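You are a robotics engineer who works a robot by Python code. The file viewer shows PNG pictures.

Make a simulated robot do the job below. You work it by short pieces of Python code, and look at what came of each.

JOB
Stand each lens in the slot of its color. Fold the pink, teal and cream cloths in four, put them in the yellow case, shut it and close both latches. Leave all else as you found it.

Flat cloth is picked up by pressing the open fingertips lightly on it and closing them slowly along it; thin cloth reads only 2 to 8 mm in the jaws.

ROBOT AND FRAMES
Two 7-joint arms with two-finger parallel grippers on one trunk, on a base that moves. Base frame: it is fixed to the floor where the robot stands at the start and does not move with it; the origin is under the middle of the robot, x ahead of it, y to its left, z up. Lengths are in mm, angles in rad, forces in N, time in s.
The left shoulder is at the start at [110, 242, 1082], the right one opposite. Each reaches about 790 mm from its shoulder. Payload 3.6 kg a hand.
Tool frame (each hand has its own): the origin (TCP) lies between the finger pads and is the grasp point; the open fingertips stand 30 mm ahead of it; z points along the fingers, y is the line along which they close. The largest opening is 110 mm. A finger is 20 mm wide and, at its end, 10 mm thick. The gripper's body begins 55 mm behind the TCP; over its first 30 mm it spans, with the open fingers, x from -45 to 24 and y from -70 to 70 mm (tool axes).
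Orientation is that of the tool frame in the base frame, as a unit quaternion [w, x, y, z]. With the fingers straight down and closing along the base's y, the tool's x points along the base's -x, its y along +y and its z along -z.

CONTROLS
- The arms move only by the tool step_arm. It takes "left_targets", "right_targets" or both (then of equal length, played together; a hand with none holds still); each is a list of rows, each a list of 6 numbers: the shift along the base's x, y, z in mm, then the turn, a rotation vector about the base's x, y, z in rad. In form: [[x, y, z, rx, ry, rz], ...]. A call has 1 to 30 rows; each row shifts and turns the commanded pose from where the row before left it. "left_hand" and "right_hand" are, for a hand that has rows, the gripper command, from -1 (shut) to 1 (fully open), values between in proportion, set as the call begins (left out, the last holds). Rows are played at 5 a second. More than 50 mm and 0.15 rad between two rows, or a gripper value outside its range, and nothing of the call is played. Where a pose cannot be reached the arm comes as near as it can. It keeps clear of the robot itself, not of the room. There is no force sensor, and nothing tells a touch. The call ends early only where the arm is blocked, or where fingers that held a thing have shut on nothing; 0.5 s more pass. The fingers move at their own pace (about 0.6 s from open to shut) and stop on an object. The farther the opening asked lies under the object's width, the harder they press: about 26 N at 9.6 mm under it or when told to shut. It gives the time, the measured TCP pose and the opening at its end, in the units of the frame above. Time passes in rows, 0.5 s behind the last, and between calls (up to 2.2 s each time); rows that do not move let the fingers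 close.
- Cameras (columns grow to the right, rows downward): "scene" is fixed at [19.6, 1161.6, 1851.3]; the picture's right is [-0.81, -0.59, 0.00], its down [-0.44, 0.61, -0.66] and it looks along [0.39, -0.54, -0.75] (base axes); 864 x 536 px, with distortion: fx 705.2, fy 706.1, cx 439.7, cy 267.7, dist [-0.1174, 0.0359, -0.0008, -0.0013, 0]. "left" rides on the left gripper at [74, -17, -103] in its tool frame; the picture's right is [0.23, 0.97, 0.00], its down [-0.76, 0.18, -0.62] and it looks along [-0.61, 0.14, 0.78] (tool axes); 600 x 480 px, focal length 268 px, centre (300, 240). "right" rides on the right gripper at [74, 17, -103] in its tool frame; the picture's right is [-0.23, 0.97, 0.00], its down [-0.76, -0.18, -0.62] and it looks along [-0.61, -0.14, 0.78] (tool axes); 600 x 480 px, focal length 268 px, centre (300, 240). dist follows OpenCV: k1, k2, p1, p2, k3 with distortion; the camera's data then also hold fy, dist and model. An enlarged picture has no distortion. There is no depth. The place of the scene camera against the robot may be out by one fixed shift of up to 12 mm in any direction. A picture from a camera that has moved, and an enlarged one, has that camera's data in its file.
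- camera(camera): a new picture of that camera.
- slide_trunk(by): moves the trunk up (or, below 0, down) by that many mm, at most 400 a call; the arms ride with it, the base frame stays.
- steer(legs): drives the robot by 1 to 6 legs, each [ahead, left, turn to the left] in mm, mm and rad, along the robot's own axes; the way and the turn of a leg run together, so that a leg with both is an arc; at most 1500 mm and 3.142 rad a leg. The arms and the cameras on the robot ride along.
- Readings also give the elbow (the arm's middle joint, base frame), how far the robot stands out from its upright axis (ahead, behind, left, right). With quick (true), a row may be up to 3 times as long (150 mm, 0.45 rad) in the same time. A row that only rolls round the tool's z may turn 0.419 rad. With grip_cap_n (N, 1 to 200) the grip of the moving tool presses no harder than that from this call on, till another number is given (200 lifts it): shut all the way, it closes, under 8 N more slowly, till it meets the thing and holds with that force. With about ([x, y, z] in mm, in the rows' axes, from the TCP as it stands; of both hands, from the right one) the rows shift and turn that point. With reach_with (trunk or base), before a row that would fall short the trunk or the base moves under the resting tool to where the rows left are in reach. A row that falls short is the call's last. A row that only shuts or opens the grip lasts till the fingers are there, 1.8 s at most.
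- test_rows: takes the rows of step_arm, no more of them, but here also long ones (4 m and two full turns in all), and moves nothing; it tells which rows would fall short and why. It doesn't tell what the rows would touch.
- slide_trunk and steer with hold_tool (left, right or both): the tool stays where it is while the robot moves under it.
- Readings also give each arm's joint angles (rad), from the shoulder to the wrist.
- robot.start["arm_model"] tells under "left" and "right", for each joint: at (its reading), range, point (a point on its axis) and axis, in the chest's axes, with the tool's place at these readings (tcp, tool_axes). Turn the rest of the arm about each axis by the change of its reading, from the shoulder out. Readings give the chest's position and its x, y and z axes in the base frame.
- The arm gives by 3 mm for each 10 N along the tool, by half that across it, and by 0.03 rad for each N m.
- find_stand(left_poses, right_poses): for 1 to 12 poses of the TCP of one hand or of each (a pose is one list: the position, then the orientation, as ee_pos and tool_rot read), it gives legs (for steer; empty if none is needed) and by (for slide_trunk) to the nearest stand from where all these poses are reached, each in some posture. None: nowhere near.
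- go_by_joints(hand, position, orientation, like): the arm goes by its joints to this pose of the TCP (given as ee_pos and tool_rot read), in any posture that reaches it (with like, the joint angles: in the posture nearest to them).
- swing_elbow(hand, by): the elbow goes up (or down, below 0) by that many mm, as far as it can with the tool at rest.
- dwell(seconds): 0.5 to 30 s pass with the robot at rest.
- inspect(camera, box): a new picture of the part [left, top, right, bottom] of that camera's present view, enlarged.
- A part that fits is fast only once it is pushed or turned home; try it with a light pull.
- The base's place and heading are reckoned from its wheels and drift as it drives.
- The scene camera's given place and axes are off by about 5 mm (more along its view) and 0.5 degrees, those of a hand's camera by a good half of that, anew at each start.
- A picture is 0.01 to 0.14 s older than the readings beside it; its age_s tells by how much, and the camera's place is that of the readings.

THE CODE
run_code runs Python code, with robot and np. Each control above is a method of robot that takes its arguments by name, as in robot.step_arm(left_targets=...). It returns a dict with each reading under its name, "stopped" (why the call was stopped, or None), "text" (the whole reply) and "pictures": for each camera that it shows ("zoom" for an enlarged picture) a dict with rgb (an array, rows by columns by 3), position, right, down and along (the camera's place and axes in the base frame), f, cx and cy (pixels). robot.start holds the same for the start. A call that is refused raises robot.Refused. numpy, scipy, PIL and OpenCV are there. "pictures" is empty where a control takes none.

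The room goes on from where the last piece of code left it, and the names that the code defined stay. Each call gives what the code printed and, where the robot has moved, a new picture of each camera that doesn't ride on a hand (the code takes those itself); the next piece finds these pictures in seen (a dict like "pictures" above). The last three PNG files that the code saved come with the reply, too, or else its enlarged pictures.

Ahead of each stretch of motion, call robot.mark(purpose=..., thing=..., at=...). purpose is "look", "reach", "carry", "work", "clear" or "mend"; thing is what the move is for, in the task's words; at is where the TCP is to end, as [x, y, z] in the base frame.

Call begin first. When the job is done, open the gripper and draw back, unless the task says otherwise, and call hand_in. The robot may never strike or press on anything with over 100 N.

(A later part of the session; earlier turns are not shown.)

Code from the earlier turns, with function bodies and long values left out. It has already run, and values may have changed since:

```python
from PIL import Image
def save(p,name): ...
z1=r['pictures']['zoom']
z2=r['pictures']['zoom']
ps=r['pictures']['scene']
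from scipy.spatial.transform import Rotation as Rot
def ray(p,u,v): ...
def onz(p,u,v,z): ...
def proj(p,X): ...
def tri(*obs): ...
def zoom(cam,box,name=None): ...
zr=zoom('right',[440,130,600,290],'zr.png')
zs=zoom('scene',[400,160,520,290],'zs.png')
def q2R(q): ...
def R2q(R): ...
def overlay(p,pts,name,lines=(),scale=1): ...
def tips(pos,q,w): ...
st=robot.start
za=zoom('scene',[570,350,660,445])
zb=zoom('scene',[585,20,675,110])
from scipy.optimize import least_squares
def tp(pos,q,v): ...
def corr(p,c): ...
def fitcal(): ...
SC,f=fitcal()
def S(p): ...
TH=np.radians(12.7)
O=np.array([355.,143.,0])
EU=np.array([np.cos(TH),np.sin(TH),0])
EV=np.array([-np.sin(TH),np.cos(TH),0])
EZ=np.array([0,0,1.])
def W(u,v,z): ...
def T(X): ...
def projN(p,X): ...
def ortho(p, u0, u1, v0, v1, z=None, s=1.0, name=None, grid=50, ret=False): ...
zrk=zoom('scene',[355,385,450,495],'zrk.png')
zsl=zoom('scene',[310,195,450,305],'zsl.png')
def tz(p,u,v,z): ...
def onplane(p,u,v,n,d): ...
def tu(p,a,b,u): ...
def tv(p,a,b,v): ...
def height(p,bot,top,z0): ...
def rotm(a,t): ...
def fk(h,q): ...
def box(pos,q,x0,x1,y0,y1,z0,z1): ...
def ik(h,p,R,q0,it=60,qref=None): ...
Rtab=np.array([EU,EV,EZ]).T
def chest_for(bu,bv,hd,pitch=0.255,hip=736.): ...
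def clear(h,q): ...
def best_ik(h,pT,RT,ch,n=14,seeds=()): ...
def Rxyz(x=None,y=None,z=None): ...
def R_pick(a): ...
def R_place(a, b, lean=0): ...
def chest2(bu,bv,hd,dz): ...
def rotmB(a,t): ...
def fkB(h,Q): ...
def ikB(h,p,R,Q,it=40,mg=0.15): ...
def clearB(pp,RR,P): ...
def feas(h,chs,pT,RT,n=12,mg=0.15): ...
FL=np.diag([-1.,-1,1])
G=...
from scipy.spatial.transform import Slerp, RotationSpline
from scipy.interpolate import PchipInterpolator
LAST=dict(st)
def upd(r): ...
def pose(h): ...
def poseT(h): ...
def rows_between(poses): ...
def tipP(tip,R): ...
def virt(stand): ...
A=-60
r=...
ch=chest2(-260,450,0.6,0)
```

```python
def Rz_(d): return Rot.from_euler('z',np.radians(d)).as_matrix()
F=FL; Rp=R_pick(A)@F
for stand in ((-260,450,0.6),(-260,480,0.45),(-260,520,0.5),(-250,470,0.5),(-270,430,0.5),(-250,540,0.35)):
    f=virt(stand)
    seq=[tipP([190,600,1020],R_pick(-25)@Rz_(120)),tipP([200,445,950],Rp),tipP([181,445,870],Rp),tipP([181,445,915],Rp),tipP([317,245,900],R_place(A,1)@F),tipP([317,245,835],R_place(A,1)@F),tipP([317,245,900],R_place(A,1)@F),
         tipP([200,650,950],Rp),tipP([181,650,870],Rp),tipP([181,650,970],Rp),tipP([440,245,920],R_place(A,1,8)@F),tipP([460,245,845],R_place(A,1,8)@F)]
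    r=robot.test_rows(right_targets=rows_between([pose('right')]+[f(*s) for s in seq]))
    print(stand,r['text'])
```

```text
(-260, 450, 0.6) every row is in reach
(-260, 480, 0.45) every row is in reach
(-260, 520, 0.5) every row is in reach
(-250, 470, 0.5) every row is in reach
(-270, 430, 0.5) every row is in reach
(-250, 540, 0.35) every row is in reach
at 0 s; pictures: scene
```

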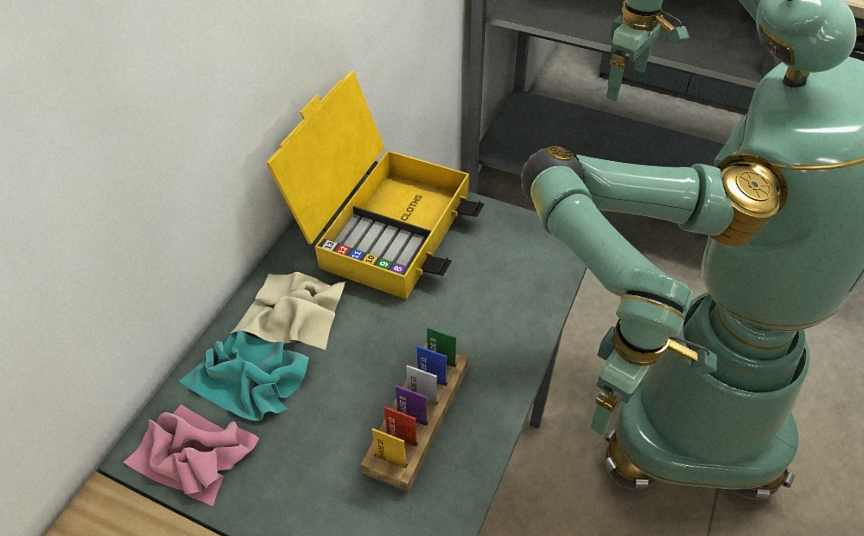

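```python
zrk2=zoom('scene',[385,320,475,410],'zrk2.png')
q=S(z2)
for n,a,b in (('yellow',(313,334),(402,367)),('red',(346,271),(435,304)),('purple',(379,212),(464,242)),('white',(409,155),(494,185)),('blue',(439,101),(521,128)),('green',(467,50),(547,76))):
    print(n,tz(q,*a,907),tz(q,*b,907))
def leg(frm,to):
    th=to[2]-frm[2]; d=Rot.from_euler('z',-frm[2]).as_matrix()[:2,:2]@(np.array(to[:2])-np.array(frm[:2]))
    if abs(th)>1e-4:
        M=np.array([[np.sin(th),-(1-np.cos(th))],[1-np.cos(th),np.sin(th)]])/th; d=np.linalg.solve(M,d)
    return [float(d[0]),float(d[1]),float(th)]
def standT():
    x,y,th=LAST['robot x, y, heading']; t=T([x,y,0]); return np.array([t[0],t[1],th-TH])
s0=standT(); print(s0)
robot.mark(purpose='reach',thing='green lens',at=[float(x) for x in W(110,700,1099)])
r=upd(robot.steer(legs=[leg(s0,(-345,230,0.05)),leg((-345,230,0.05),(-260,500,0.45))]))
print(r['text'],standT(),poseT('right')[0])
pr=robot.camera(camera='right')['pictures']['right']; save(pr,'r.png')
```

```text
yellow [193.75 651.21 907.  ] [142.34 649.68 907.  ]
red [194.63 610.44 907.  ] [141.99 609.37 907.  ]
purple [194.42 569.98 907.  ] [143.38 568.56 907.  ]
white [195.2  529.51 907.  ] [143.   528.55 907.  ]
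blue [195.12 489.08 907.  ] [144.17 487.39 907.  ]
green [195.22 449.31 907.  ] [144.56 447.84 907.  ]
[-375.87  -59.01   -0.22]
time: 4.7
left_ee_pos: [-293.1, 1114.7, 997.8]
left_tool_rot: [0.0, -0.334, 0.943, 0.0]
left_width: 109.9
left_joint angles: [2.028, 0.562, 1.225, 2.005, 0.59, 2.112, -0.195]
left_elbow: [-7.9, 1129.0, 1141.9]
right_ee_pos: [289.9, 852.9, 1099.2]
right_tool_rot: [-0.002, -0.331, 0.943, -0.004]
right_width: 109.9
right_joint angles: [2.4, 0.133, -1.536, 1.621, -1.667, 2.028, -2.293]
right_elbow: [437.8, 608.1, 1253.1]
trunk travel left (down, up): [-200.0, 563.0]
robot x, y, heading: [-12.1, 571.8, 0.679]
stands out: [470.0, 320.0, 670.0, 310.0]
chest position: [59.8, 629.9, 1086.2]
chest axes: [[0.753, 0.6077, -0.2524], [-0.6281, 0.7781, -0.0006], [0.196, 0.159, 0.9676]] [-263.85  499.01    0.46] [  92.56  706.84 1099.2 ]
at 5 s; pictures: scene, zrk2.png, r.png
```

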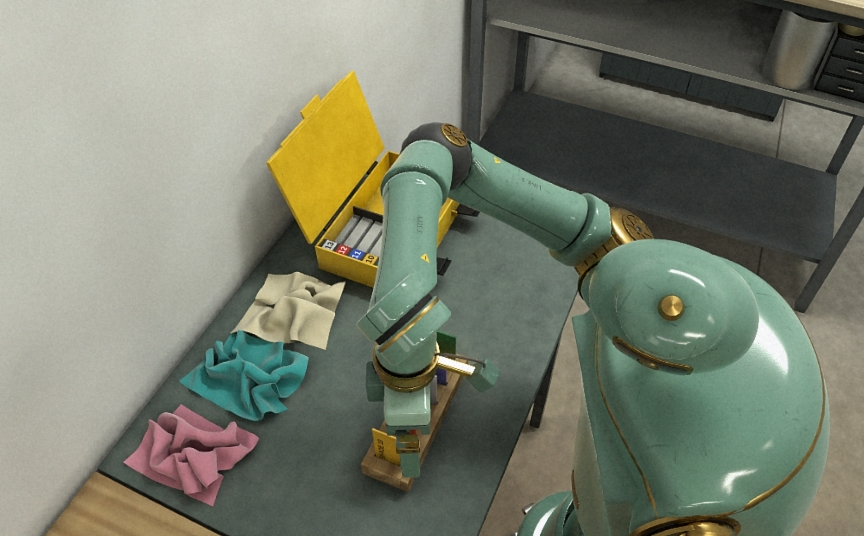

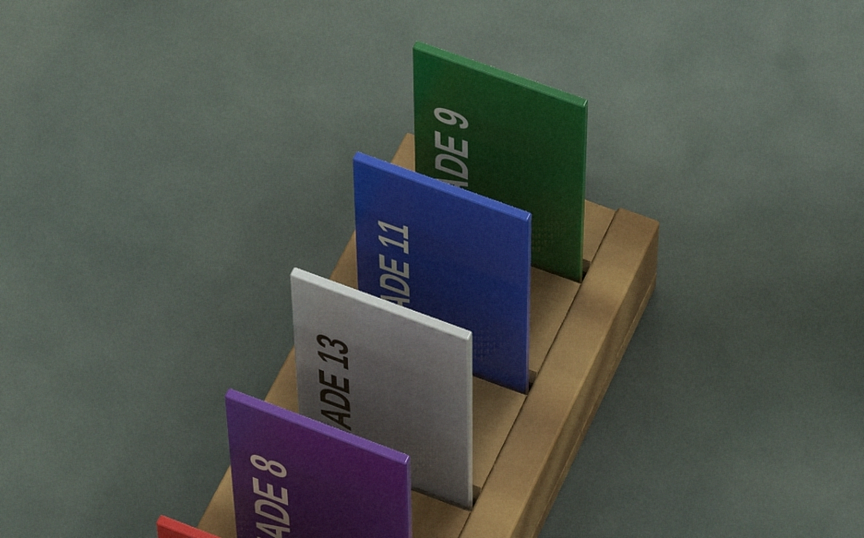

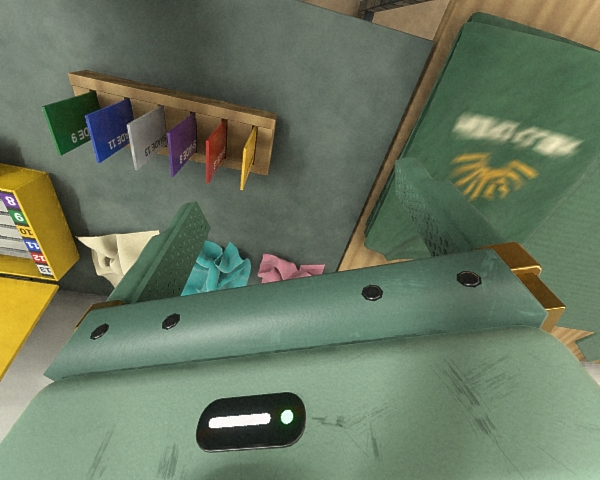

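```python
LV=dict(green=448.6,blue=488.3,white=529.,purple=569.3,red=609.9,yellow=650.4)
def lenslines(): return [[W(143.5,v,820),W(143.5,v,907),W(194.8,v,907),W(194.8,v,820)] for v in LV.values()]
h1=zoom('right',[35,55,185,185]); overlay(h1,[],'h1.png',lenslines(),2)
h2=zoom('right',[160,90,290,200]); overlay(h2,[],'h2.png',lenslines(),2)
s1=zoom('scene',[370,400,450,490]); overlay(S(s1),[],'s1.png',tips(LAST['right_ee_pos'],LAST['right_tool_rot'],110))
POSE_h1=(list(LAST['right_ee_pos']),list(LAST['right_tool_rot']))
```

```text
at 5 s; pictures: h1.png, h2.png, s1.png
```

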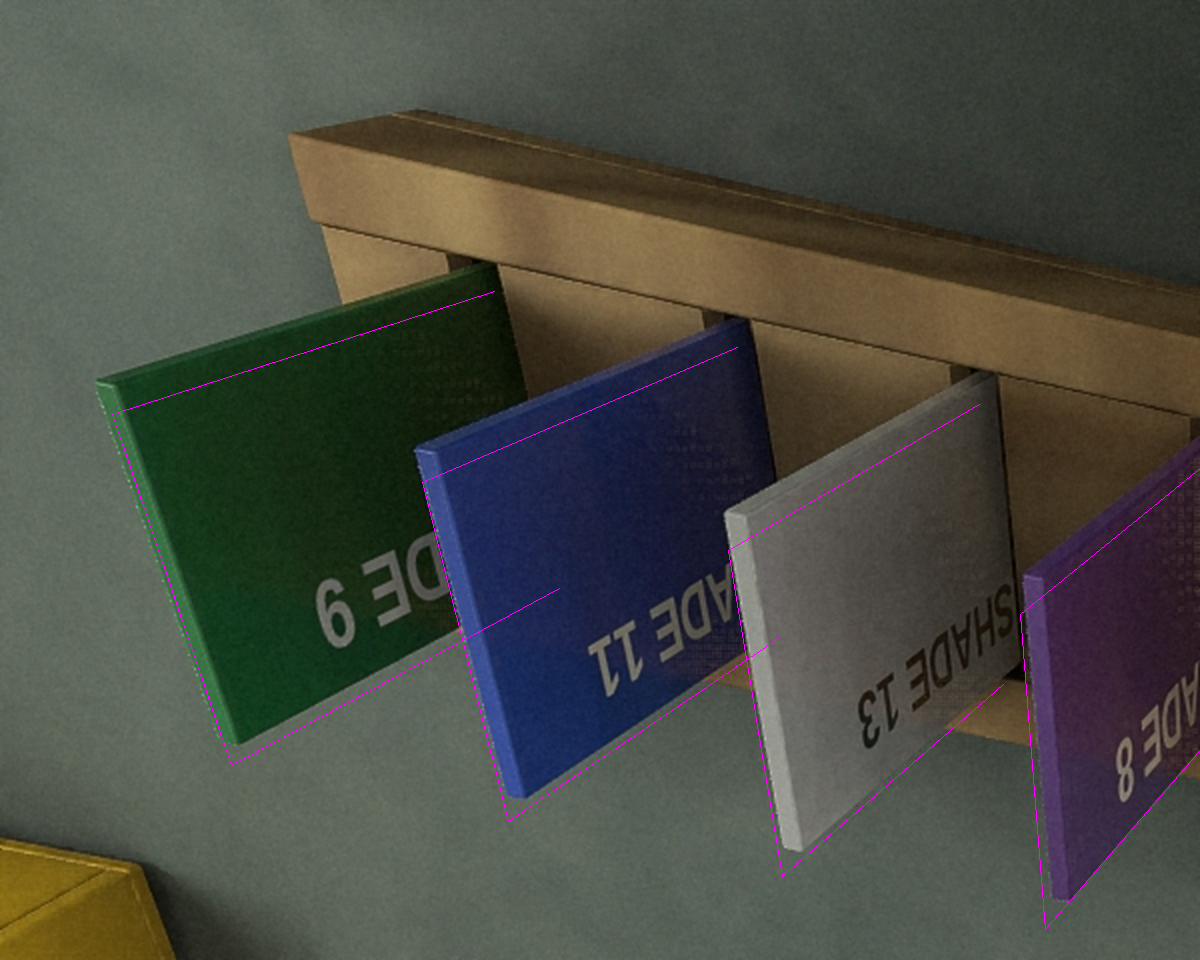

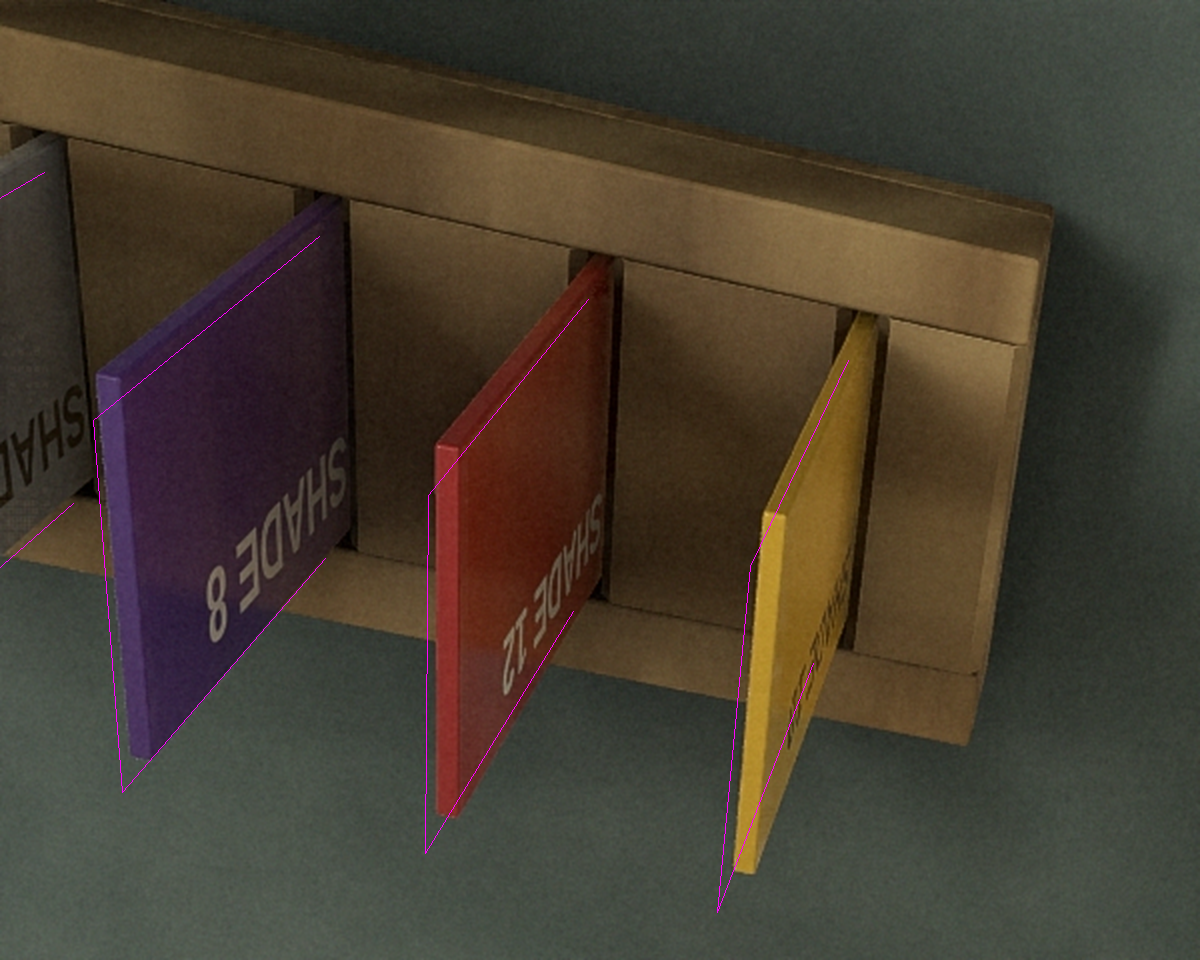

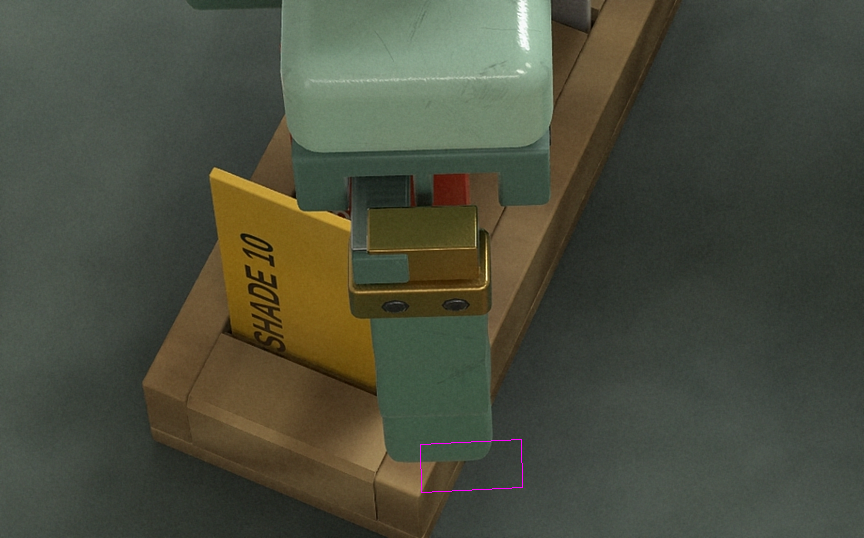

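```python
def dense(start,wps,n=40):
    P=np.array([start[0]]+[w[0] for w in wps],float); Rs=Rot.from_matrix(np.array([start[1]]+[w[1] for w in wps]))
    seg=np.maximum(np.linalg.norm(np.diff(P,axis=0),axis=1)/45,(Rs[1:]*Rs[:-1].inv()).magnitude()/0.14); seg=np.maximum(seg,1e-3)
    t=np.r_[0,np.cumsum(seg)]; tt=np.unique(np.concatenate([np.linspace(a,b,n) for a,b in zip(t[:-1],t[1:])]))
    Pd=PchipInterpolator(t,P)(tt) if len(P)>2 else P[0]+(P[1]-P[0])*(tt/t[-1])[:,None]
    return Pd,Slerp(t,Rs)(tt),tt,t
def timing(cost,ease=True):
    # cost: cumulative cost in rows at top speed -> sample points
    L=cost[-1]
    if L<=0.5 or not ease: n=max(1,int(np.ceil(L))); return np.linspace(0,L,n+1)
    n=2
    while True:
        w=np.minimum(1,np.minimum((np.arange(n)+1)*0.5,(n-np.arange(n))*0.4))
        if w.sum()>=L: return np.r_[0,np.cumsum(w)]*L/w.sum()
        n+=1
def plan(hw,v=45,w=0.14,ease=True):
    # hw: {hand:[(pT,RT),...]} in table frame, the same number of waypoints for each hand
    hs=list(hw); K=len(hw[hs[0]]); PP={};RR={}
    for h in hs:
        s=poseT(h); PP[h]=np.array([s[0]]+[x[0] for x in hw[h]],float); RR[h]=Rot.from_matrix(np.array([s[1]]+[x[1] for x in hw[h]]))
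    seg=np.max([np.maximum(np.linalg.norm(np.diff(PP[h],axis=0),axis=1)/v,(RR[h][1:]*RR[h][:-1].inv()).magnitude()/w) for h in hs],axis=0); seg=np.maximum(seg,1e-3)
    t=np.r_[0,np.cumsum(seg)]; tt=np.linspace(0,t[-1],600); FP={};FR={}; c=np.zeros(599)
    for h in hs:
        FP[h]=PchipInterpolator(t,PP[h]); FR[h]=Slerp(t,RR[h]); Rd=FR[h](tt)
        c=np.maximum(c,np.maximum(np.linalg.norm(np.diff(FP[h](tt),axis=0),axis=1)/v,(Rd[1:]*Rd[:-1].inv()).magnitude()/w))
    cost=np.r_[0,np.cumsum(c+1e-9)]; ts=np.clip(np.interp(timing(cost,ease),cost,tt),0,t[-1]); ts[-1]=t[-1]
    return {h:rows_between([(W(*p),Rtab@R) for p,R in zip(FP[h](ts),FR[h](ts).as_matrix())]) for h in hs}
def gcmd(wd): return float(np.clip(wd/55-1,-1,1))
def play(rows,grip={},test=True,**kw):
    n=len(next(iter(rows.values())))
    if test:
        r=robot.test_rows(**{h+'_targets':rw[:30] for h,rw in rows.items()})
        if 'every row is in reach' not in r['text']: print('TEST:',r['text']); raise RuntimeError('not in reach')
    for i in range(0,n,30):
        a={h+'_targets':rw[i:i+30] for h,rw in rows.items()}
        for h,g in grip.items(): a[h+'_hand']=gcmd(g)
        r=upd(robot.step_arm(**a,**kw))
        if r['stopped']: print('STOPPED',r['stopped'],r['text']); raise RuntimeError('stopped')
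    return r
def show(h):
    p,R=poseT(h); print(h,'t',LAST['time'],'tcp',p.round(1),'tip',(p+30*R[:,2]).round(1),'w',LAST[h+'_width'],'q',np.array(LAST[h+'_joint angles']),'elbow',T(LAST[h+'_elbow']).round(),'chest z',LAST['chest position'][2])
def go(h,wps,grip=None,v=45,w=0.14,test=True,ease=True,**kw):
    r=play(plan({h:wps},v,w,ease),{} if grip is None else {h:grip},test,**kw); show(h)
    p,R=poseT(h); print('   err',(p-wps[-1][0]).round(1),np.degrees(Rot.from_matrix(R@wps[-1][1].T).as_rotvec()).round(2)); return r
def grip(h,wd,n=1,**kw):
    r=play({h:[[0]*6]*n},{h:wd},False,**kw); print(h,'width',LAST[h+'_width']); return r
def mark(purpose,thing,pT): robot.mark(purpose=purpose,thing=thing,at=[round(float(x),1) for x in W(*pT)])
def cam(h,name=None):
    p=robot.camera(camera=h)['pictures'][h]
    if name: save(p,name)
    return p
end=tipP([208,450,880],Rp)
mark('reach','green lens',end[0])
go('right',[tipP([190,580,1020],R_pick(-25)@Rz_(110)),tipP([212,455,935],R_pick(-57)@Rz_(174)),end],grip=24)
pr=cam('right'); overlay(pr,[],'r.png',lenslines()+tips(LAST['right_ee_pos'],LAST['right_tool_rot'],LAST['right_width']),2)
```

```text
right t 10.9 tcp [232.9 448.8 894.9] tip [206.8 448.9 880. ] w 23.8 q [ 1.86  0.89 -1.93  1.5  -1.46  2.29  0.19] elbow [ 237.  224. 1080.] chest z 1086.3
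   err [-1.1 -1.2 -0.1] [ 0.04  0.14 -0.25]
at 11 s; pictures: scene, r.png
```

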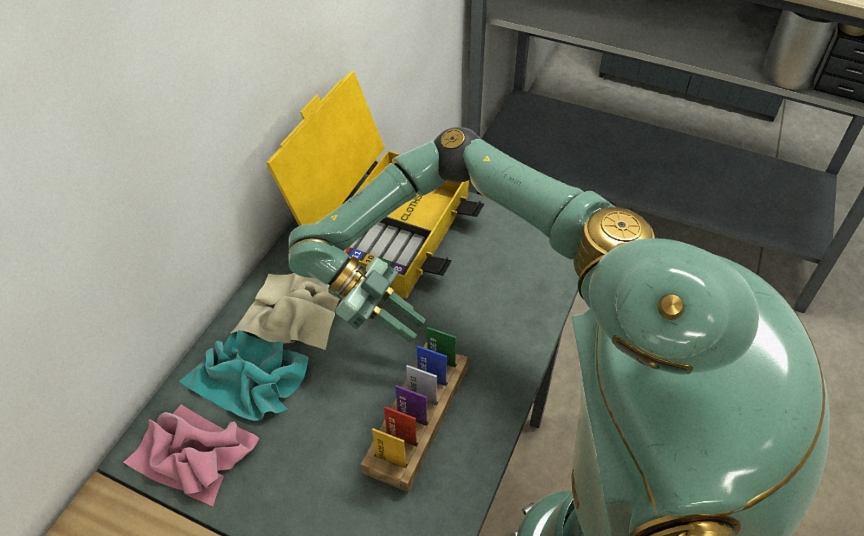

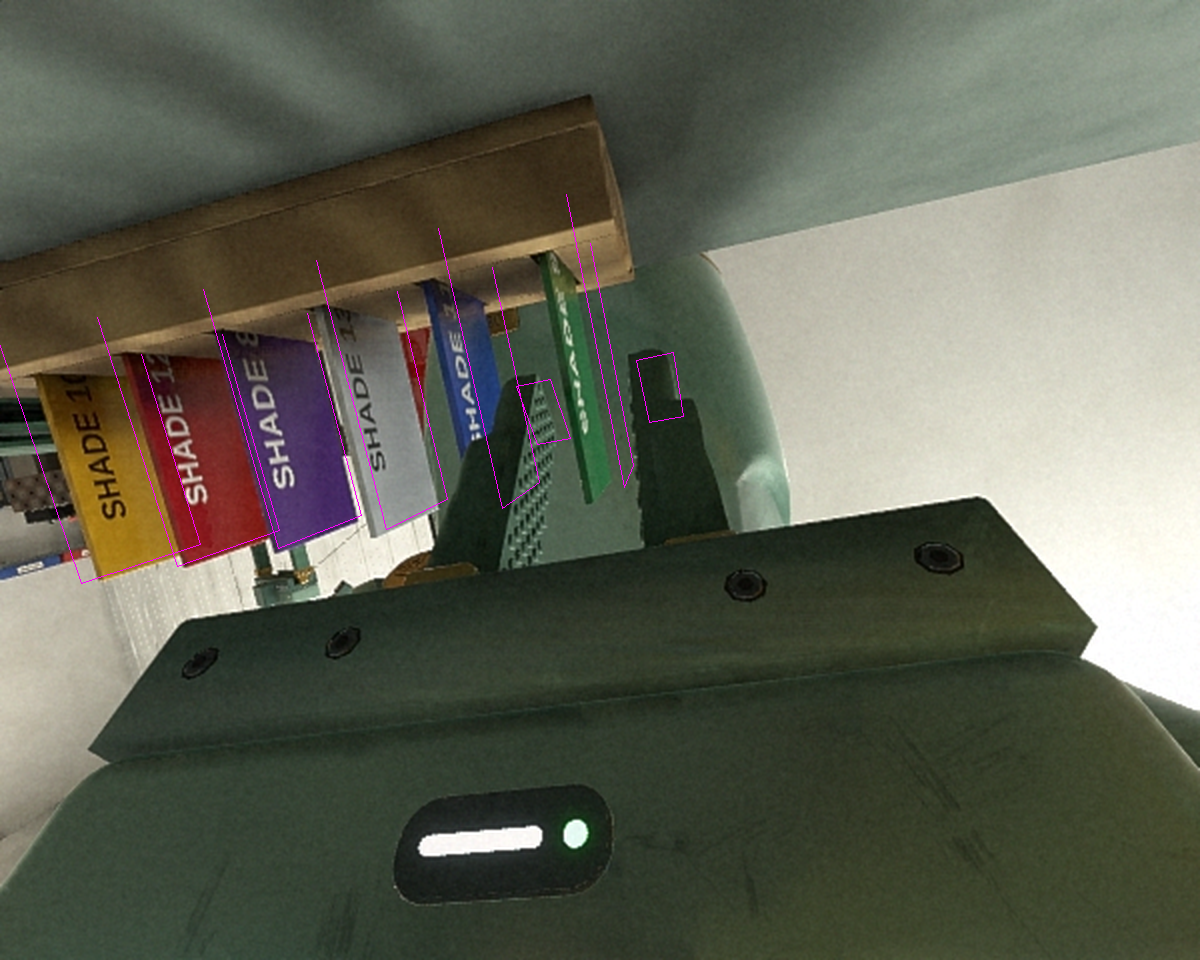

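```python
def totool(p,h):
    # the picture with its camera data in the tool frame
    pos,R=pose(h); q=dict(p); q['position']=R.T@(np.array(p['position'])-pos)
    for k in ('right','down','along'): q[k]=R.T@np.array(p[k])
    return q
c1=zoom('right',[225,160,375,280]); Image.fromarray(c1['rgb']).resize((1200,960),Image.LANCZOS).point(lambda x:min(255,int(255*(x/255)**0.6))).save('c1.png')
c2=zoom('right',[30,280,200,400]); Image.fromarray(c2['rgb']).point(lambda x:min(255,int(255*(x/255)**0.6))).save('c2.png')
c3=zoom('right',[350,220,560,350]); Image.fromarray(c3['rgb']).point(lambda x:min(255,int(255*(x/255)**0.6))).save('c3.png')
c1t,c2t,c3t,prt=[totool(c,'right') for c in (c1,c2,c3,pr)]
print({k:v for k,v in c1t.items() if k!='rgb'})
PRE=dict(LAST); pr_pre=pr
```

```text
{'position': array([  74.54,   16.91, -102.16]), 'right': array([-0.23,  0.97, -0.  ]), 'down': array([-0.76, -0.18, -0.62]), 'along': array([-0.61, -0.14,  0.78]), 'f': 1073.4, 'cx': 300.0, 'cy': 320.0, 'age_s': 0.045}
at 11 s; pictures: c1.png, c2.png, c3.png
```

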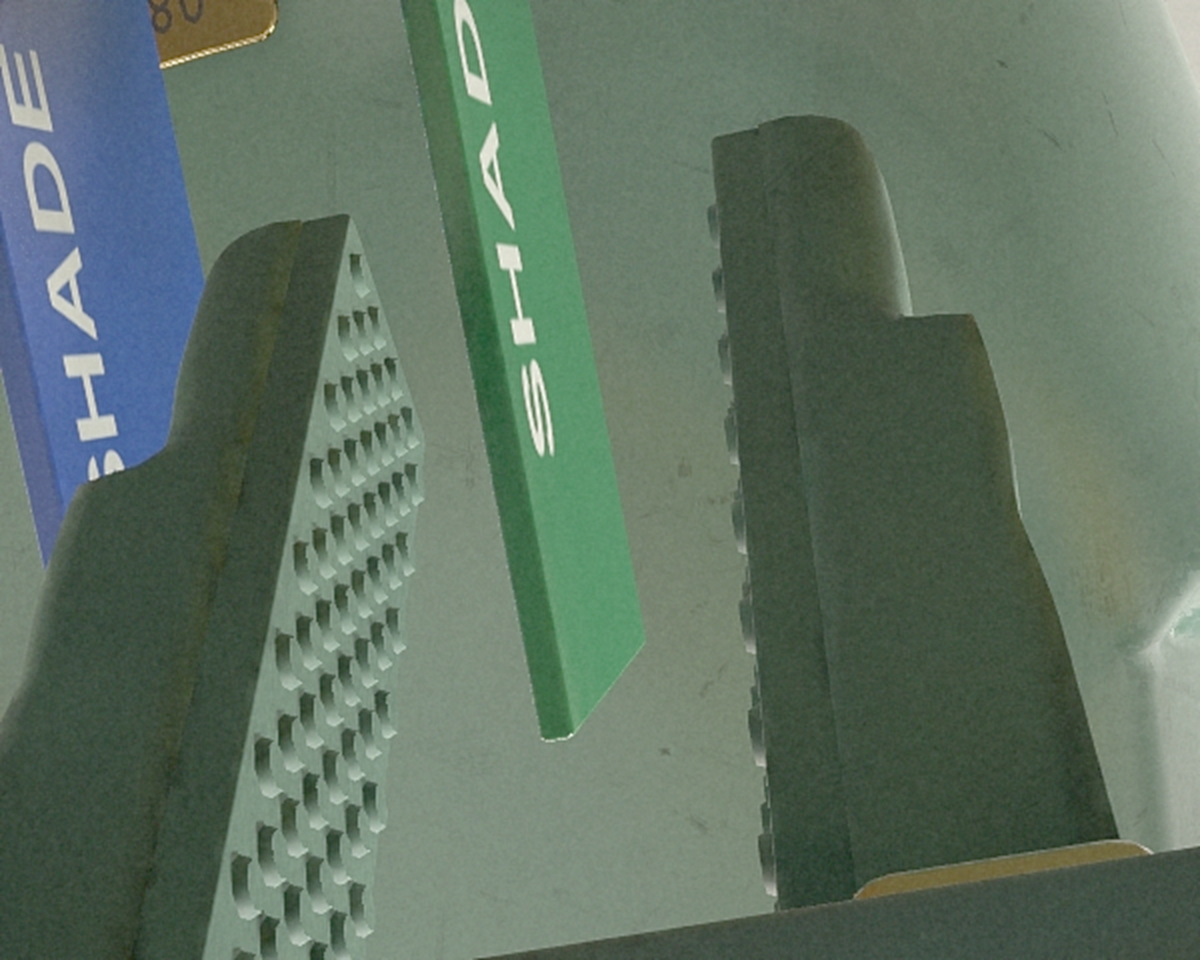

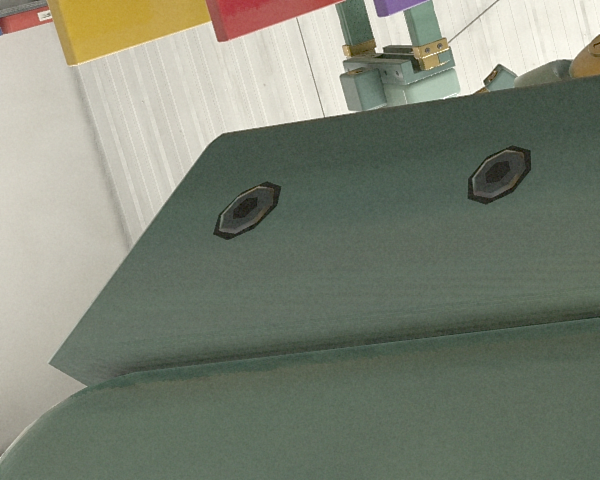

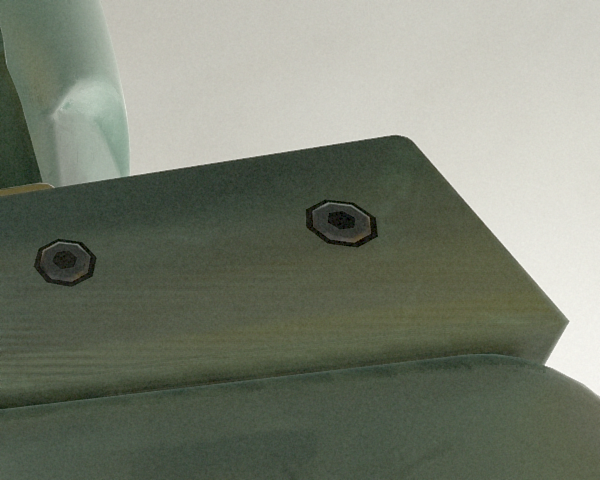

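```python
def h2(u,v): return (u+0.5)/2-0.5,(v+0.5)/2-0.5
wd=PRE['right_width']
def resR(x):
    c=x[:6]; a,b,zs,xs,cc,z1,e,px,pz=x[6:]; r=[]
    def pt(p,uv,X,s):
        q=corr(p,c); d=(np.array(X)-q['position'])@q['along']; r.extend((proj(q,X)-uv)*d/q['f']/s)
    def ln(p,uv,X0,X1,s):
        o,d=ray(corr(p,c),*uv); n=np.cross(d,np.array(X1)-X0); r.append((o-X0)@n/np.linalg.norm(n)/s)
    y=wd/2+e
    pt(c1t,h2(348,215),[px,-y,pz],.2); pt(c1t,h2(713,137),[px,y,pz],.2); pt(c1t,h2(425,440),[-px,-y,pz],.5)
    ln(c1t,h2(204,960),np.array([px,-y,0]),[px,-y,1],.2); ln(c1t,h2(778,910),np.array([px,y,0]),[px,y,1],.2)
    pt(c2t,(246,210),[xs,-a,zs],.2); pt(c2t,(499,174),[xs,-b,zs],.2); pt(c3t,(65,260),[xs,b,zs],.2); pt(c3t,(342,221),[xs,a,zs],.2)
    pt(c2t,(49,363),[xs-.7,-cc,z1],.3); pt(c3t,(569,321),[xs-.7,cc,z1],.3)
    return np.r_[r,c[:3]/2.5,c[3:]/0.005,(xs-23.5)/1,(e-.4)/.4,(px-9.5)/.6,(pz-29.5)/.7]
s=least_squares(resR,np.r_[np.zeros(6),42,22,-61,23.5,50,-70,.4,9.5,29.5],x_scale=[1,1,1,.002,.002,.002]+[1]*9)
print(s.x[:3],s.x[3:6]*1000,s.x[6:],s.fun)
HC={'right':s.x[:6].copy(),'left':np.zeros(6)}; GEO=s.x[6:].copy()
def H(p,h,state=None):
    stt=state or LAST; R=q2R(stt[h+'_tool_rot']); c=HC[h]
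    return corr(p,np.r_[R@c[:3],R@c[3:]])
q=H(c1,'right'); print('green back top',tu(q,*h2(557,741),191),'front top',tu(q,*h2(645,641),140), 'low',tu(q,*h2(418,0),191))
q1=H(h1,'right',{'right_tool_rot':POSE_h1[1]})
print(T(tri((q,*h2(557,741)),(q1,*h2(232,744)))[0]),tri((q,*h2(557,741)),(q1,*h2(232,744)))[1])
print(T(tri((q,*h2(645,641)),(q1,*h2(97,384)))[0]),tri((q,*h2(645,641)),(q1,*h2(97,384)))[1])
q=H(pr,'right')
for n,pt in dict(green=(590,503),white=(373,538),purple=(278,551),red=(184,567),yellow=(100,581)).items(): print(n,tu(q,*h2(*pt),191))
```

```text
[-2.28  2.52 -0.41] [ 2.18 -2.62 -3.99] [ 45.36  24.86 -62.82  23.16  54.46 -72.73   0.63   9.45  29.53] [ 0.48 -0.29 -0.51  0.36  0.03  0.25  0.27 -0.56  0.1   0.17 -0.29 -0.01 -0.24  0.12  0.01 -0.33  0.23  0.24  0.13 -0.2  -0.91  1.01 -0.16  0.44 -0.52 -0.8  -0.34  0.57
 -0.09  0.05]
green back top [191.   458.28 914.17] front top [140.   456.18 914.82] low [191.   457.47 855.76]
[190.35 458.45 914.25] [0.1, 0.1]
[139.95 456.46 914.61] [0.3, 0.3]
green [191.   458.   913.35]
white [191.   533.81 912.62]
purple [191.   569.83 911.46]
red [191.   607.87 911.38]
yellow [191.   643.74 911.19]
at 11 s; pictures: none, as the robot has not moved
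```

```python
def big(p,name,g=0.7,s=2):
    im=Image.fromarray(np.asarray(p['rgb']).astype(np.uint8)); im=im.resize((im.width*s,im.height*s),Image.LANCZOS)
    im.point(lambda x:min(255,int(255*(x/255)**g))).save(name)
d1=zoom('right',[10,150,230,310]); big(d1,'d1.png')
d2=zoom('right',[190,30,390,190]); big(d2,'d2.png')
s2=zoom('scene',[370,290,470,380]); overlay(S(s2),[],'s2.png',tips(LAST['right_ee_pos'],LAST['right_tool_rot'],LAST['right_width']))
print({k:v for k,v in d1.items() if k!='rgb'},{k:v for k,v in pr.items() if k!='rgb'})
```

```text
{'position': array([609.9, 642.6, 881.1]), 'right': array([ 0.1 , -0.98,  0.2 ]), 'down': array([0.12, 0.21, 0.97]), 'along': array([-0.99, -0.07,  0.13]), 'f': 731.8, 'cx': 790.9, 'cy': 267.3, 'age_s': 0.045} {'position': array([609.9, 642.6, 881.1]), 'right': array([ 0.1 , -0.98,  0.2 ]), 'down': array([0.12, 0.21, 0.97]), 'along': array([-0.99, -0.07,  0.13]), 'f': 268.3, 'cx': 300.0, 'cy': 240.0, 'age_s': 0.045}
at 11 s; pictures: d1.png, d2.png, s2.png
```

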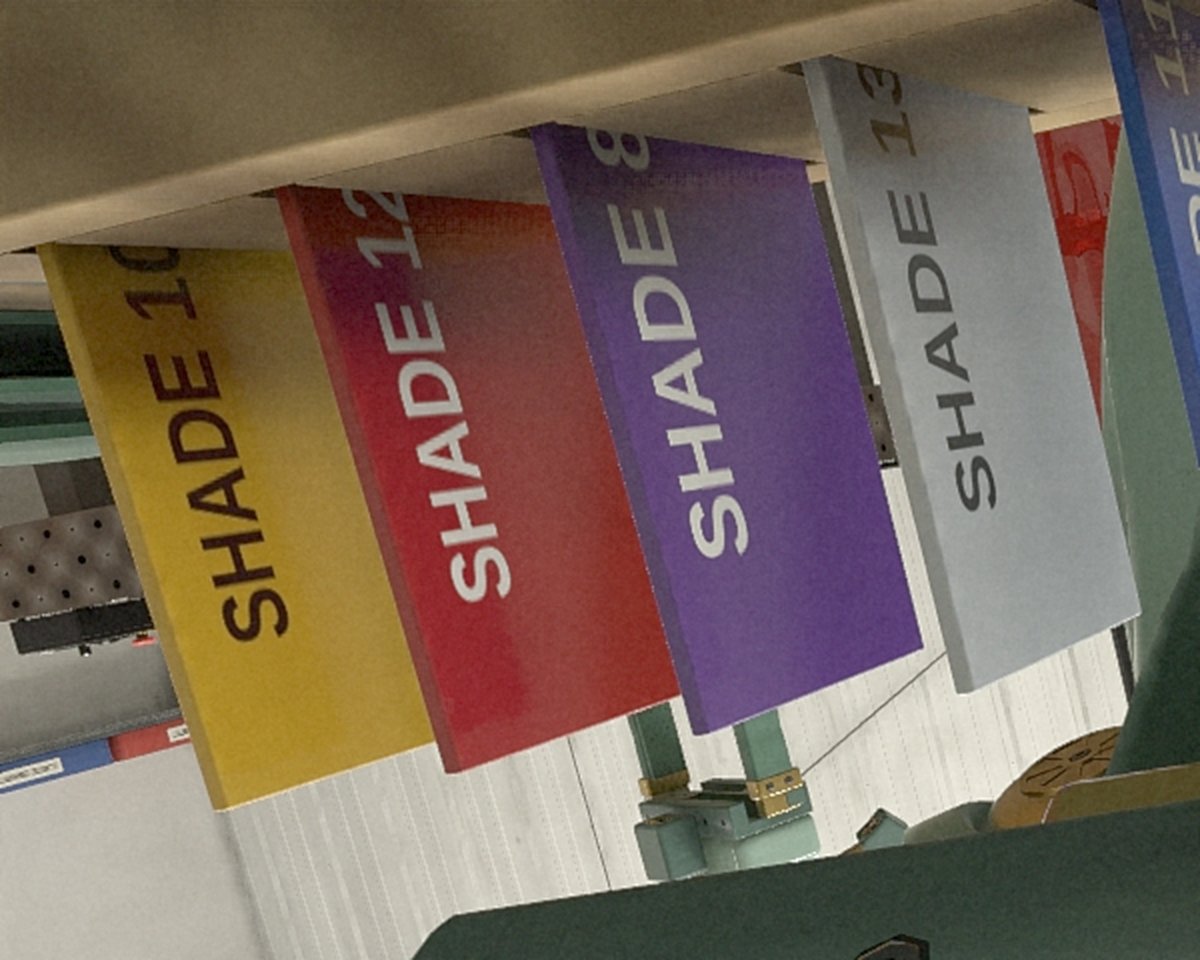

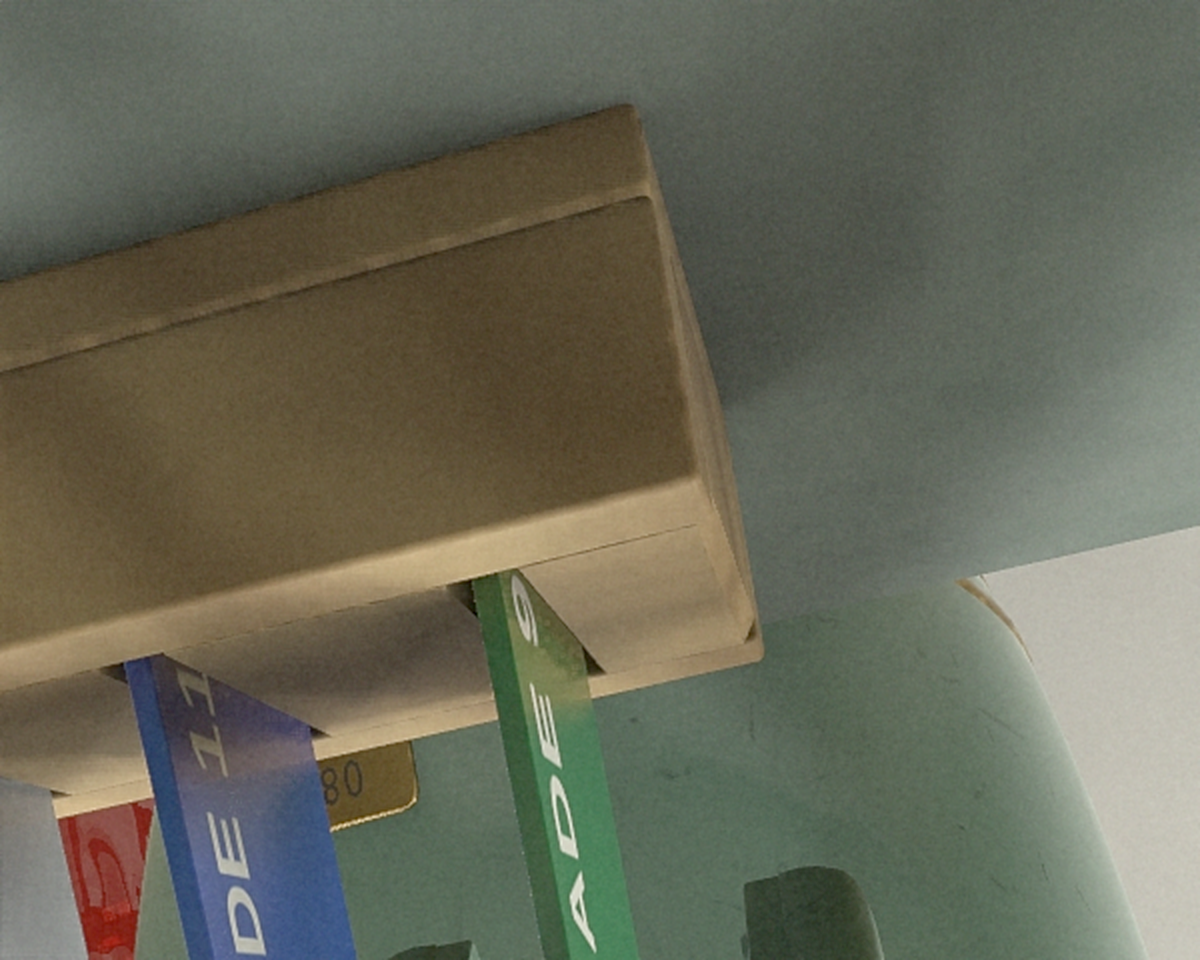

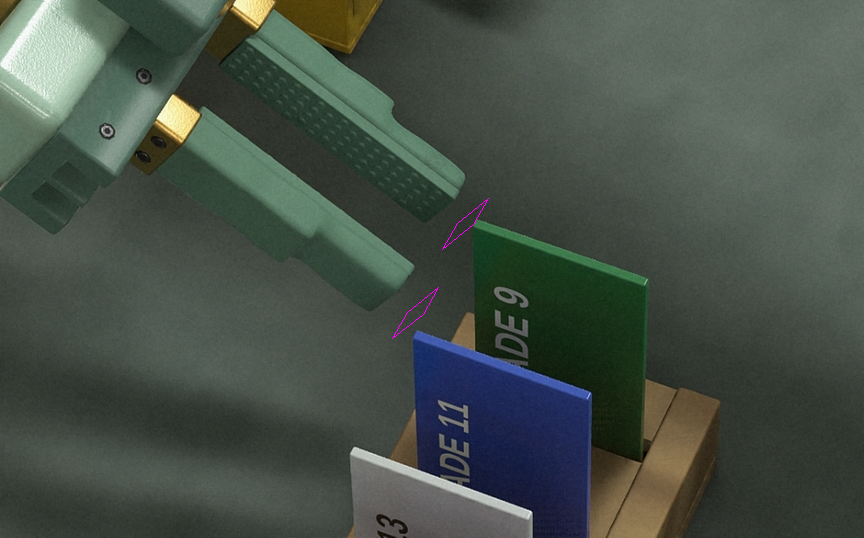

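```python
A1={'right_tool_rot':POSE_h1[1]}
pts={ # name: list of (picture, pixel)
 'gB':[(H(c1,'right'),h2(557,741)),(H(h1,'right',A1),h2(232,744))],
 'gF':[(H(c1,'right'),h2(645,641)),(H(h1,'right',A1),h2(97,384))],
 'wB':[(H(d1,'right'),h2(964,693)),(H(h1,'right',A1),h2(793,850))],
 'wF':[(H(d1,'right'),h2(1140,613)),(H(h1,'right',A1),h2(724,515))],
 'pB':[(H(d1,'right'),h2(702,734)),(H(h1,'right',A1),h2(1062,901))],
 'pF':[(H(d1,'right'),h2(923,648)),(H(h1,'right',A1),h2(1023,577))],
}
for k,o in pts.items():
    X,e=tri(*[(p,*uv) for p,uv in o]); print(k,T(X),e)
print(T(h1['position']),T(d1['position']))
q=H(d1,'right')
for u in (191,185,180): print(u,[tu(q,*h2(*pt),u)[1:] for pt in ((964,693),(702,734),(453,772),(221,810))],tu(H(c1,'right'),*h2(557,741),u)[1:])
q=H(d2,'right')
print('rack corner bottom/top',tu(q,*h2(632,103),203),tu(q,*h2(699,477),203))
print('table edge',[tz(H(pr,'right'),*h2(*pt),797) for pt in ((640,268),(720,249),(1199,144))])
```

```text
gB [190.35 458.45 914.25] [0.1, 0.1]
gF [139.95 456.46 914.61] [0.3, 0.3]
wB [188.75 536.53 913.1 ] [1.3, 1.3]
wF [138.34 534.81 913.83] [1.1, 1.1]
pB [186.73 576.66 913.45] [2.2, 2.2]
pF [137.   574.53 913.69] [1.7, 1.7]
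[  19.37  691.36 1201.1 ] [358.5  431.34 881.1 ]
191 [array([533.55, 912.8 ]), array([570.18, 912.29]), array([606.94, 911.66]), array([643.19, 911.38])] [458.28 914.17]
185 [array([537.32, 913.86]), array([575.27, 913.34]), array([613.35, 912.68]), array([650.91, 912.39])] [459.34 915.28]
180 [array([540.47, 914.75]), array([579.51, 914.21]), array([618.69, 913.53]), array([657.34, 913.23])] [460.23 916.2 ]
rack corner bottom/top [203.   434.05 803.58] [203.   434.13 835.17]
table edge [array([-32.87, 430.17, 797.  ]), array([-31.77, 375.33, 797.  ]), array([-48.96,  75.7 , 797.  ])]
at 11 s; pictures: none, as the robot has not moved
```

```python
hp2=dict(h1); hp2.update(f=268.3*480/110,cx=300+75*480/110,cy=240+95*480/110)
POST={'R0':('right',st['right_ee_pos'],st['right_tool_rot'],0),'L0':('left',st['left_ee_pos'],st['left_tool_rot'],0),
      'R1':('right',POSE_h1[0],POSE_h1[1],1),'R2':('right',PRE['right_ee_pos'],PRE['right_tool_rot'],1)}
STANDS={0:np.array([0,0,0.]),1:np.array([-12.1,571.8,0.])}
OBS=[]  # (point name, picture, posture or None, pixel, offset)
def ob(p,post,d,half=False,off=(0,0,0)):
    for k,uv in d.items(): OBS.append((k,{a:b for a,b in p.items() if a!='rgb'},post,np.array(h2(*uv) if half else uv,float),np.array(off,float)))
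ob(zrk2,None,dict(gB=(416,45),gF=(585,102),bB=(355,155),bF=(529,215),wB=(293,271),wF=(469,335),pB=(228,393),pF=(407,459),kFRt=(658,223),kFR_=(654,282),kBRt=(407,134)))
ob(zrk,None,dict(rB=(346,106),rF=(494,162),yB=(287,214),yF=(439,271),kFLt=(459,482),kFL_=(462,521),kBLt=(232,389)))
ob(h1,'R1',dict(gF=(106,383),gB=(232,744),bF=(426,450),bB=(517,797),wF=(735,514),wB=(793,850),pF=(1033,576),pB=(1062,901),kFRt=(288,136),kFR_=(416,109)),True)
ob(hp2,'R1',dict(rF=(447,447),rB=(447,817),yF=(774,514),yB=(745,872),kFLt=(1040,259),kFL_=(1052,205),kBLt=(968,745)),True)
ob(c1,'R2',dict(gB=(557,741)),True); ob(c1,'R2',dict(gF=(645,641)),True,-1.5*EV)
ob(d1,'R2',dict(wB=(964,693),pB=(702,734),rB=(453,772),yB=(221,810)),True); ob(d1,'R2',dict(wF=(1140,613),pF=(923,648)),True,-1.5*EV)
ob(d2,'R2',dict(kBRt=(699,477),kBR_=(632,103),kFRt=(763,660)),True)
ob(zs,None,dict(la1=(531,180),la2=(502,234),C=(200,242))); ob(zr,'R0',dict(la1=(235,151),la2=(327,120),C=(343,286)))
TOBS=[(za,'L0',(293,437),[-10,65,30]),(za,'L0',(366,479),[10,65,30]),(zb,'R0',(287,466),[-10,65,30]),(zb,'R0',(345,487),[10,65,30]),(zb,'R0',(451,298),[-9.5,-55.5,29.5]),
      (s1,'R1',(386,462),[-10,65,30]),(s1,'R1',(493,460),[10,65,30]),
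      (s2,'R2',(425,223),[9.5,12.5,29.5]),(s2,'R2',(459,189),[-9.5,12.5,29.5]),(s2,'R2',(414,266),[-9.5,-12.5,29.5]),(s2,'R2',(107,131),[-23.2,-45.4,-62.8]),(s2,'R2',(143,76),[-23.2,-24.9,-62.8])]
def rigid(c,ctr):
    R=Rot.from_rotvec(c[3:6]).as_matrix(); return R,np.array(ctr)+c[:3]-R@np.array(ctr)
def app(M,p):
    q=dict(p); q['position']=M[0]@np.array(p['position'])+M[1]
    for k in ('right','down','along'): q[k]=M[0]@np.array(p[k])
    return q
def comp(A_,B_): return A_[0]@B_[0],A_[0]@B_[1]+A_[1]
def inv(M): return M[0].T,-M[0].T@M[1]
def bundle(verbose=True):
    names=sorted({o[0] for o in OBS}); pk=list(POST); sk=[s for s in STANDS if s!=0]
    def unpack(x):
        sc=x[:6]; zt=x[6]; i=7; D={0:(np.eye(3),np.zeros(3))}; raw={}
        for s in sk: raw[s]=x[i:i+3]; D[s]=rigid(np.array([x[i],x[i+1],0,0,0,x[i+2]]),STANDS[s]); i+=3
        M={}
        for k in pk: raw[k]=x[i:i+6]; M[k]=comp(D[POST[k][3]],rigid(x[i:i+6],POST[k][1])); i+=6
        return sc,zt,D,M,raw,dict(zip(names,x[i:].reshape(-1,3)))
    HP=[o[1] if o[2] is None else H(o[1],POST[o[2]][0],{POST[o[2]][0]+'_tool_rot':POST[o[2]][2]}) for o in OBS]
    def res(x):
        sc,zt,D,M,raw,X=unpack(x); r=[]; Ms=rigid(sc,ps['position'])
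        for (k,p,post,uv,off),hp in zip(OBS,HP):
            q=app(Ms if post is None else M[post],hp); Y=X[k]+off; d=(Y-q['position'])@q['along']
            r.extend((proj(q,Y)-uv)*d/q['f']/0.6)
        for p,post,uv,xt in TOBS:
            q=app(Ms,p); Y=M[post][0]@tp(POST[post][1],POST[post][2],xt)+M[post][1]; d=(Y-q['position'])@q['along']
            r.extend((proj(q,Y)-uv)*d/q['f']/0.8)
        r.extend([(X[k][2]-zt)/0.5 for k in names if k.endswith('_')])
        r.extend(sc[:3]/7); r.extend(sc[3:]/0.006)
        for s in sk: r.extend(raw[s]/[10,10,0.03])
        for k in pk: r.extend(raw[k][:3]/2.2); r.extend(raw[k][3:]/0.006)
        return np.array(r)
    X0=[]
    for k in names:
        oo=[(hp if o[2] else S(hp),*o[3]) for o,hp in zip(OBS,HP) if o[0]==k]
        X0.append(tri(*oo)[0] if len(oo)>1 else onz(*oo[0],797))
    x0=np.r_[SC,797,np.zeros(3*len(sk)+6*len(pk)),np.ravel(X0)]
    xs=np.r_[[1,1,1,.002,.002,.002],1,[1,1,.002]*len(sk),[1,1,1,.002,.002,.002]*len(pk),np.ones(3*len(names))]
    s=least_squares(res,x0,x_scale=xs); out=unpack(s.x)
    if verbose:
        print('cost',s.cost,len(s.fun)-len(s.x),'max',np.abs(s.fun).max(),np.argmax(np.abs(s.fun))//2,len(OBS)); print('SC',out[0][:3],out[0][3:]*1000,'zt',out[1])
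        for k,v in out[4].items(): print(k,v[:-3] if len(v)==6 else v[:2],np.degrees(v[-3:] if len(v)==6 else v[2]))
    return out
sc,zt,D,M,raw,X=bundle()
for k,v in X.items(): print(k,T(v))
```

```text
cost 25.263937562722933 64 max 3.2833460067890474 60 52
SC [  2.8    3.64 -17.67] [0.83 1.05 2.56] zt 799.7631299940335
1 [4.22 1.15] -0.7460581133831216
R0 [-0.85  0.06 -0.93] [ 0.12 -0.15  0.16]
L0 [ 0.37 -0.47  0.31] [ 0.  0. -0.]
R1 [-1.45 -0.36  0.68] [-0.22  0.47  0.09]
R2 [1.65 0.42 1.68] [ 0.24 -0.03 -0.29]
C [386.96 138.11 801.09]
bB [189.99 493.55 916.06]
bF [140.18 492.5  915.41]
gB [189.96 454.29 916.88]
gF [140.07 453.9  917.1 ]
kBLt [203.35 676.29 830.93]
kBR_ [197.77 429.28 799.76]
kBRt [204.65 429.31 835.41]
kFL_ [124.04 674.89 799.77]
kFLt [123.9  675.72 831.11]
kFR_ [126.77 426.01 799.76]
kFRt [125.66 429.26 836.47]
la1 [236.06  68.36 839.12]
la2 [236.43 108.54 838.81]
pB [188.91 573.3  916.19]
pF [138.91 573.1  916.66]
rB [188.9  612.71 915.76]
rF [138.13 612.9  917.61]
wB [189.45 533.48 916.32]
wF [139.22 533.46 916.91]
yB [188.53 652.72 915.67]
yF [138.16 651.97 916.31]
at 11 s; pictures: none, as the robot has not moved
```

```python
O0=np.array([355.,143.,0]); TH0=np.radians(12.7); ZT=800.
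def setframe(Dm,sc_):
    global O,TH,EU,EV,Rtab,DI,MS
    DI=inv(Dm); MS=rigid(sc_,ps['position'])
    O=DI[0]@O0+DI[1]; O[2]=0; TH=TH0+np.arctan2(DI[0][1,0],DI[0][0,0])
    EU=np.array([np.cos(TH),np.sin(TH),0]); EV=np.array([-np.sin(TH),np.cos(TH),0]); Rtab=np.array([EU,EV,EZ]).T
def S(p): return app(DI,app(MS,p))
setframe(D[1],sc)
def told(Xw): return T(DI[0]@Xw+DI[1])
for k in ('gB','gF','bB','wB','pB','rB','yB'):
    Y=inv(M['R2']); print(k,told(X[k]),T(Y[0]@X[k]+Y[1]))
show('right'); print(np.degrees(Rot.from_matrix(poseT('right')[1]@Rp.T).as_rotvec()))
q=S(zsl)
print('FL',height(q,(563,507),(557,393),ZT)); print('BL',height(q,(134,360),(114,250),ZT))
q1=S(z1)
for n,pt in dict(FL=(498,464),BL=(307,403),BR=(463,200),FR=(635,248)).items(): print(n,tz(q1,*pt,866))
for z in (825,830,835):
    print(z,np.array([tz(q,*pt,z)[:2] for pt in [(303,97),(337,104),(349,109),(398,126),(412,129),(461,146),(474,149),(524,166),(537,169),(587,186),(599,190),(650,207)]]).T)
```

```text
gB [189.96 454.29 916.88] [188.23 454.1  915.23]
gF [140.07 453.9  917.1 ] [138.34 453.45 915.52]
bB [189.99 493.55 916.06] [188.06 493.35 914.26]
wB [189.45 533.48 916.32] [187.3  533.28 914.36]
pB [188.91 573.3  916.19] [186.56 573.1  914.08]
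rB [188.9  612.71 915.76] [186.35 612.51 913.49]
yB [188.53 652.72 915.67] [185.77 652.51 913.24]
right t 10.9 tcp [236.5 442.5 894.9] tip [210.5 443.  880. ] w 23.8 q [ 1.86  0.89 -1.93  1.5  -1.46  2.29  0.19] elbow [ 238.  218. 1080.] chest z 1086.3
[ 0.04  0.14 -1.  ]
FL (array([289.82, 329.89, 800.  ]), array([289.72, 329.84, 867.32]))
BL (array([479.66, 330.1 , 800.  ]), array([479.26, 329.79, 864.2 ]))
FL [290.73 329.59 866.  ]
BL [476.45 332.62 866.  ]
BR [474.17  25.3  866.  ]
FR [287.53  23.95 866.  ]
825 [[474.59 459.57 453.58 430.22 424.09 400.99 395.28 372.07 366.42 343.45 337.99 314.92]
 [191.72 189.74 190.38 191.19 190.44 191.24 190.66 191.29 190.72 191.35 191.45 191.91]]
830 [[471.74 456.8  450.84 427.6  421.49 398.51 392.83 369.73 364.11 341.26 335.82 312.86]
 [196.07 194.1  194.74 195.54 194.8  195.6  195.02 195.65 195.08 195.7  195.81 196.27]]
835 [[468.9  454.03 448.1  424.97 418.89 396.02 390.38 367.39 361.8  339.06 333.65 310.8 ]
 [200.43 198.47 199.1  199.9  199.16 199.96 199.38 200.01 199.44 200.06 200.17 200.62]]
at 11 s; pictures: none, as the robot has not moved
```

```python
end=tipP([175,454,867],Rp)
mark('reach','green lens',end[0])
go('right',[tipP([200,453.5,877],Rp),end],v=20)
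c=zoom('right',[200,120,400,280]); ct=totool(H(c,'right'),'right')
def ytool(p,uv,y=0): return onplane(p,*uv,np.array([0,1.,0]),y)
L=[[W(188,454,835),W(188,454,915),W(138,454,915)]]
overlay(H(c,'right'),[],'c.png',L+tips(LAST['right_ee_pos'],LAST['right_tool_rot'],LAST['right_width']),2)
```

```text
right t 12.2 tcp [201.9 454.2 882.4] tip [175.9 454.2 867.4] w 23.8 q [ 1.8   0.91 -1.87  1.64 -1.41  2.14  0.36] elbow [ 235.  211. 1068.] chest z 1086.3
   err [0.9 0.2 0.4] [ 0.04  0.04 -0.07]
at 12 s; pictures: scene, c.png
```

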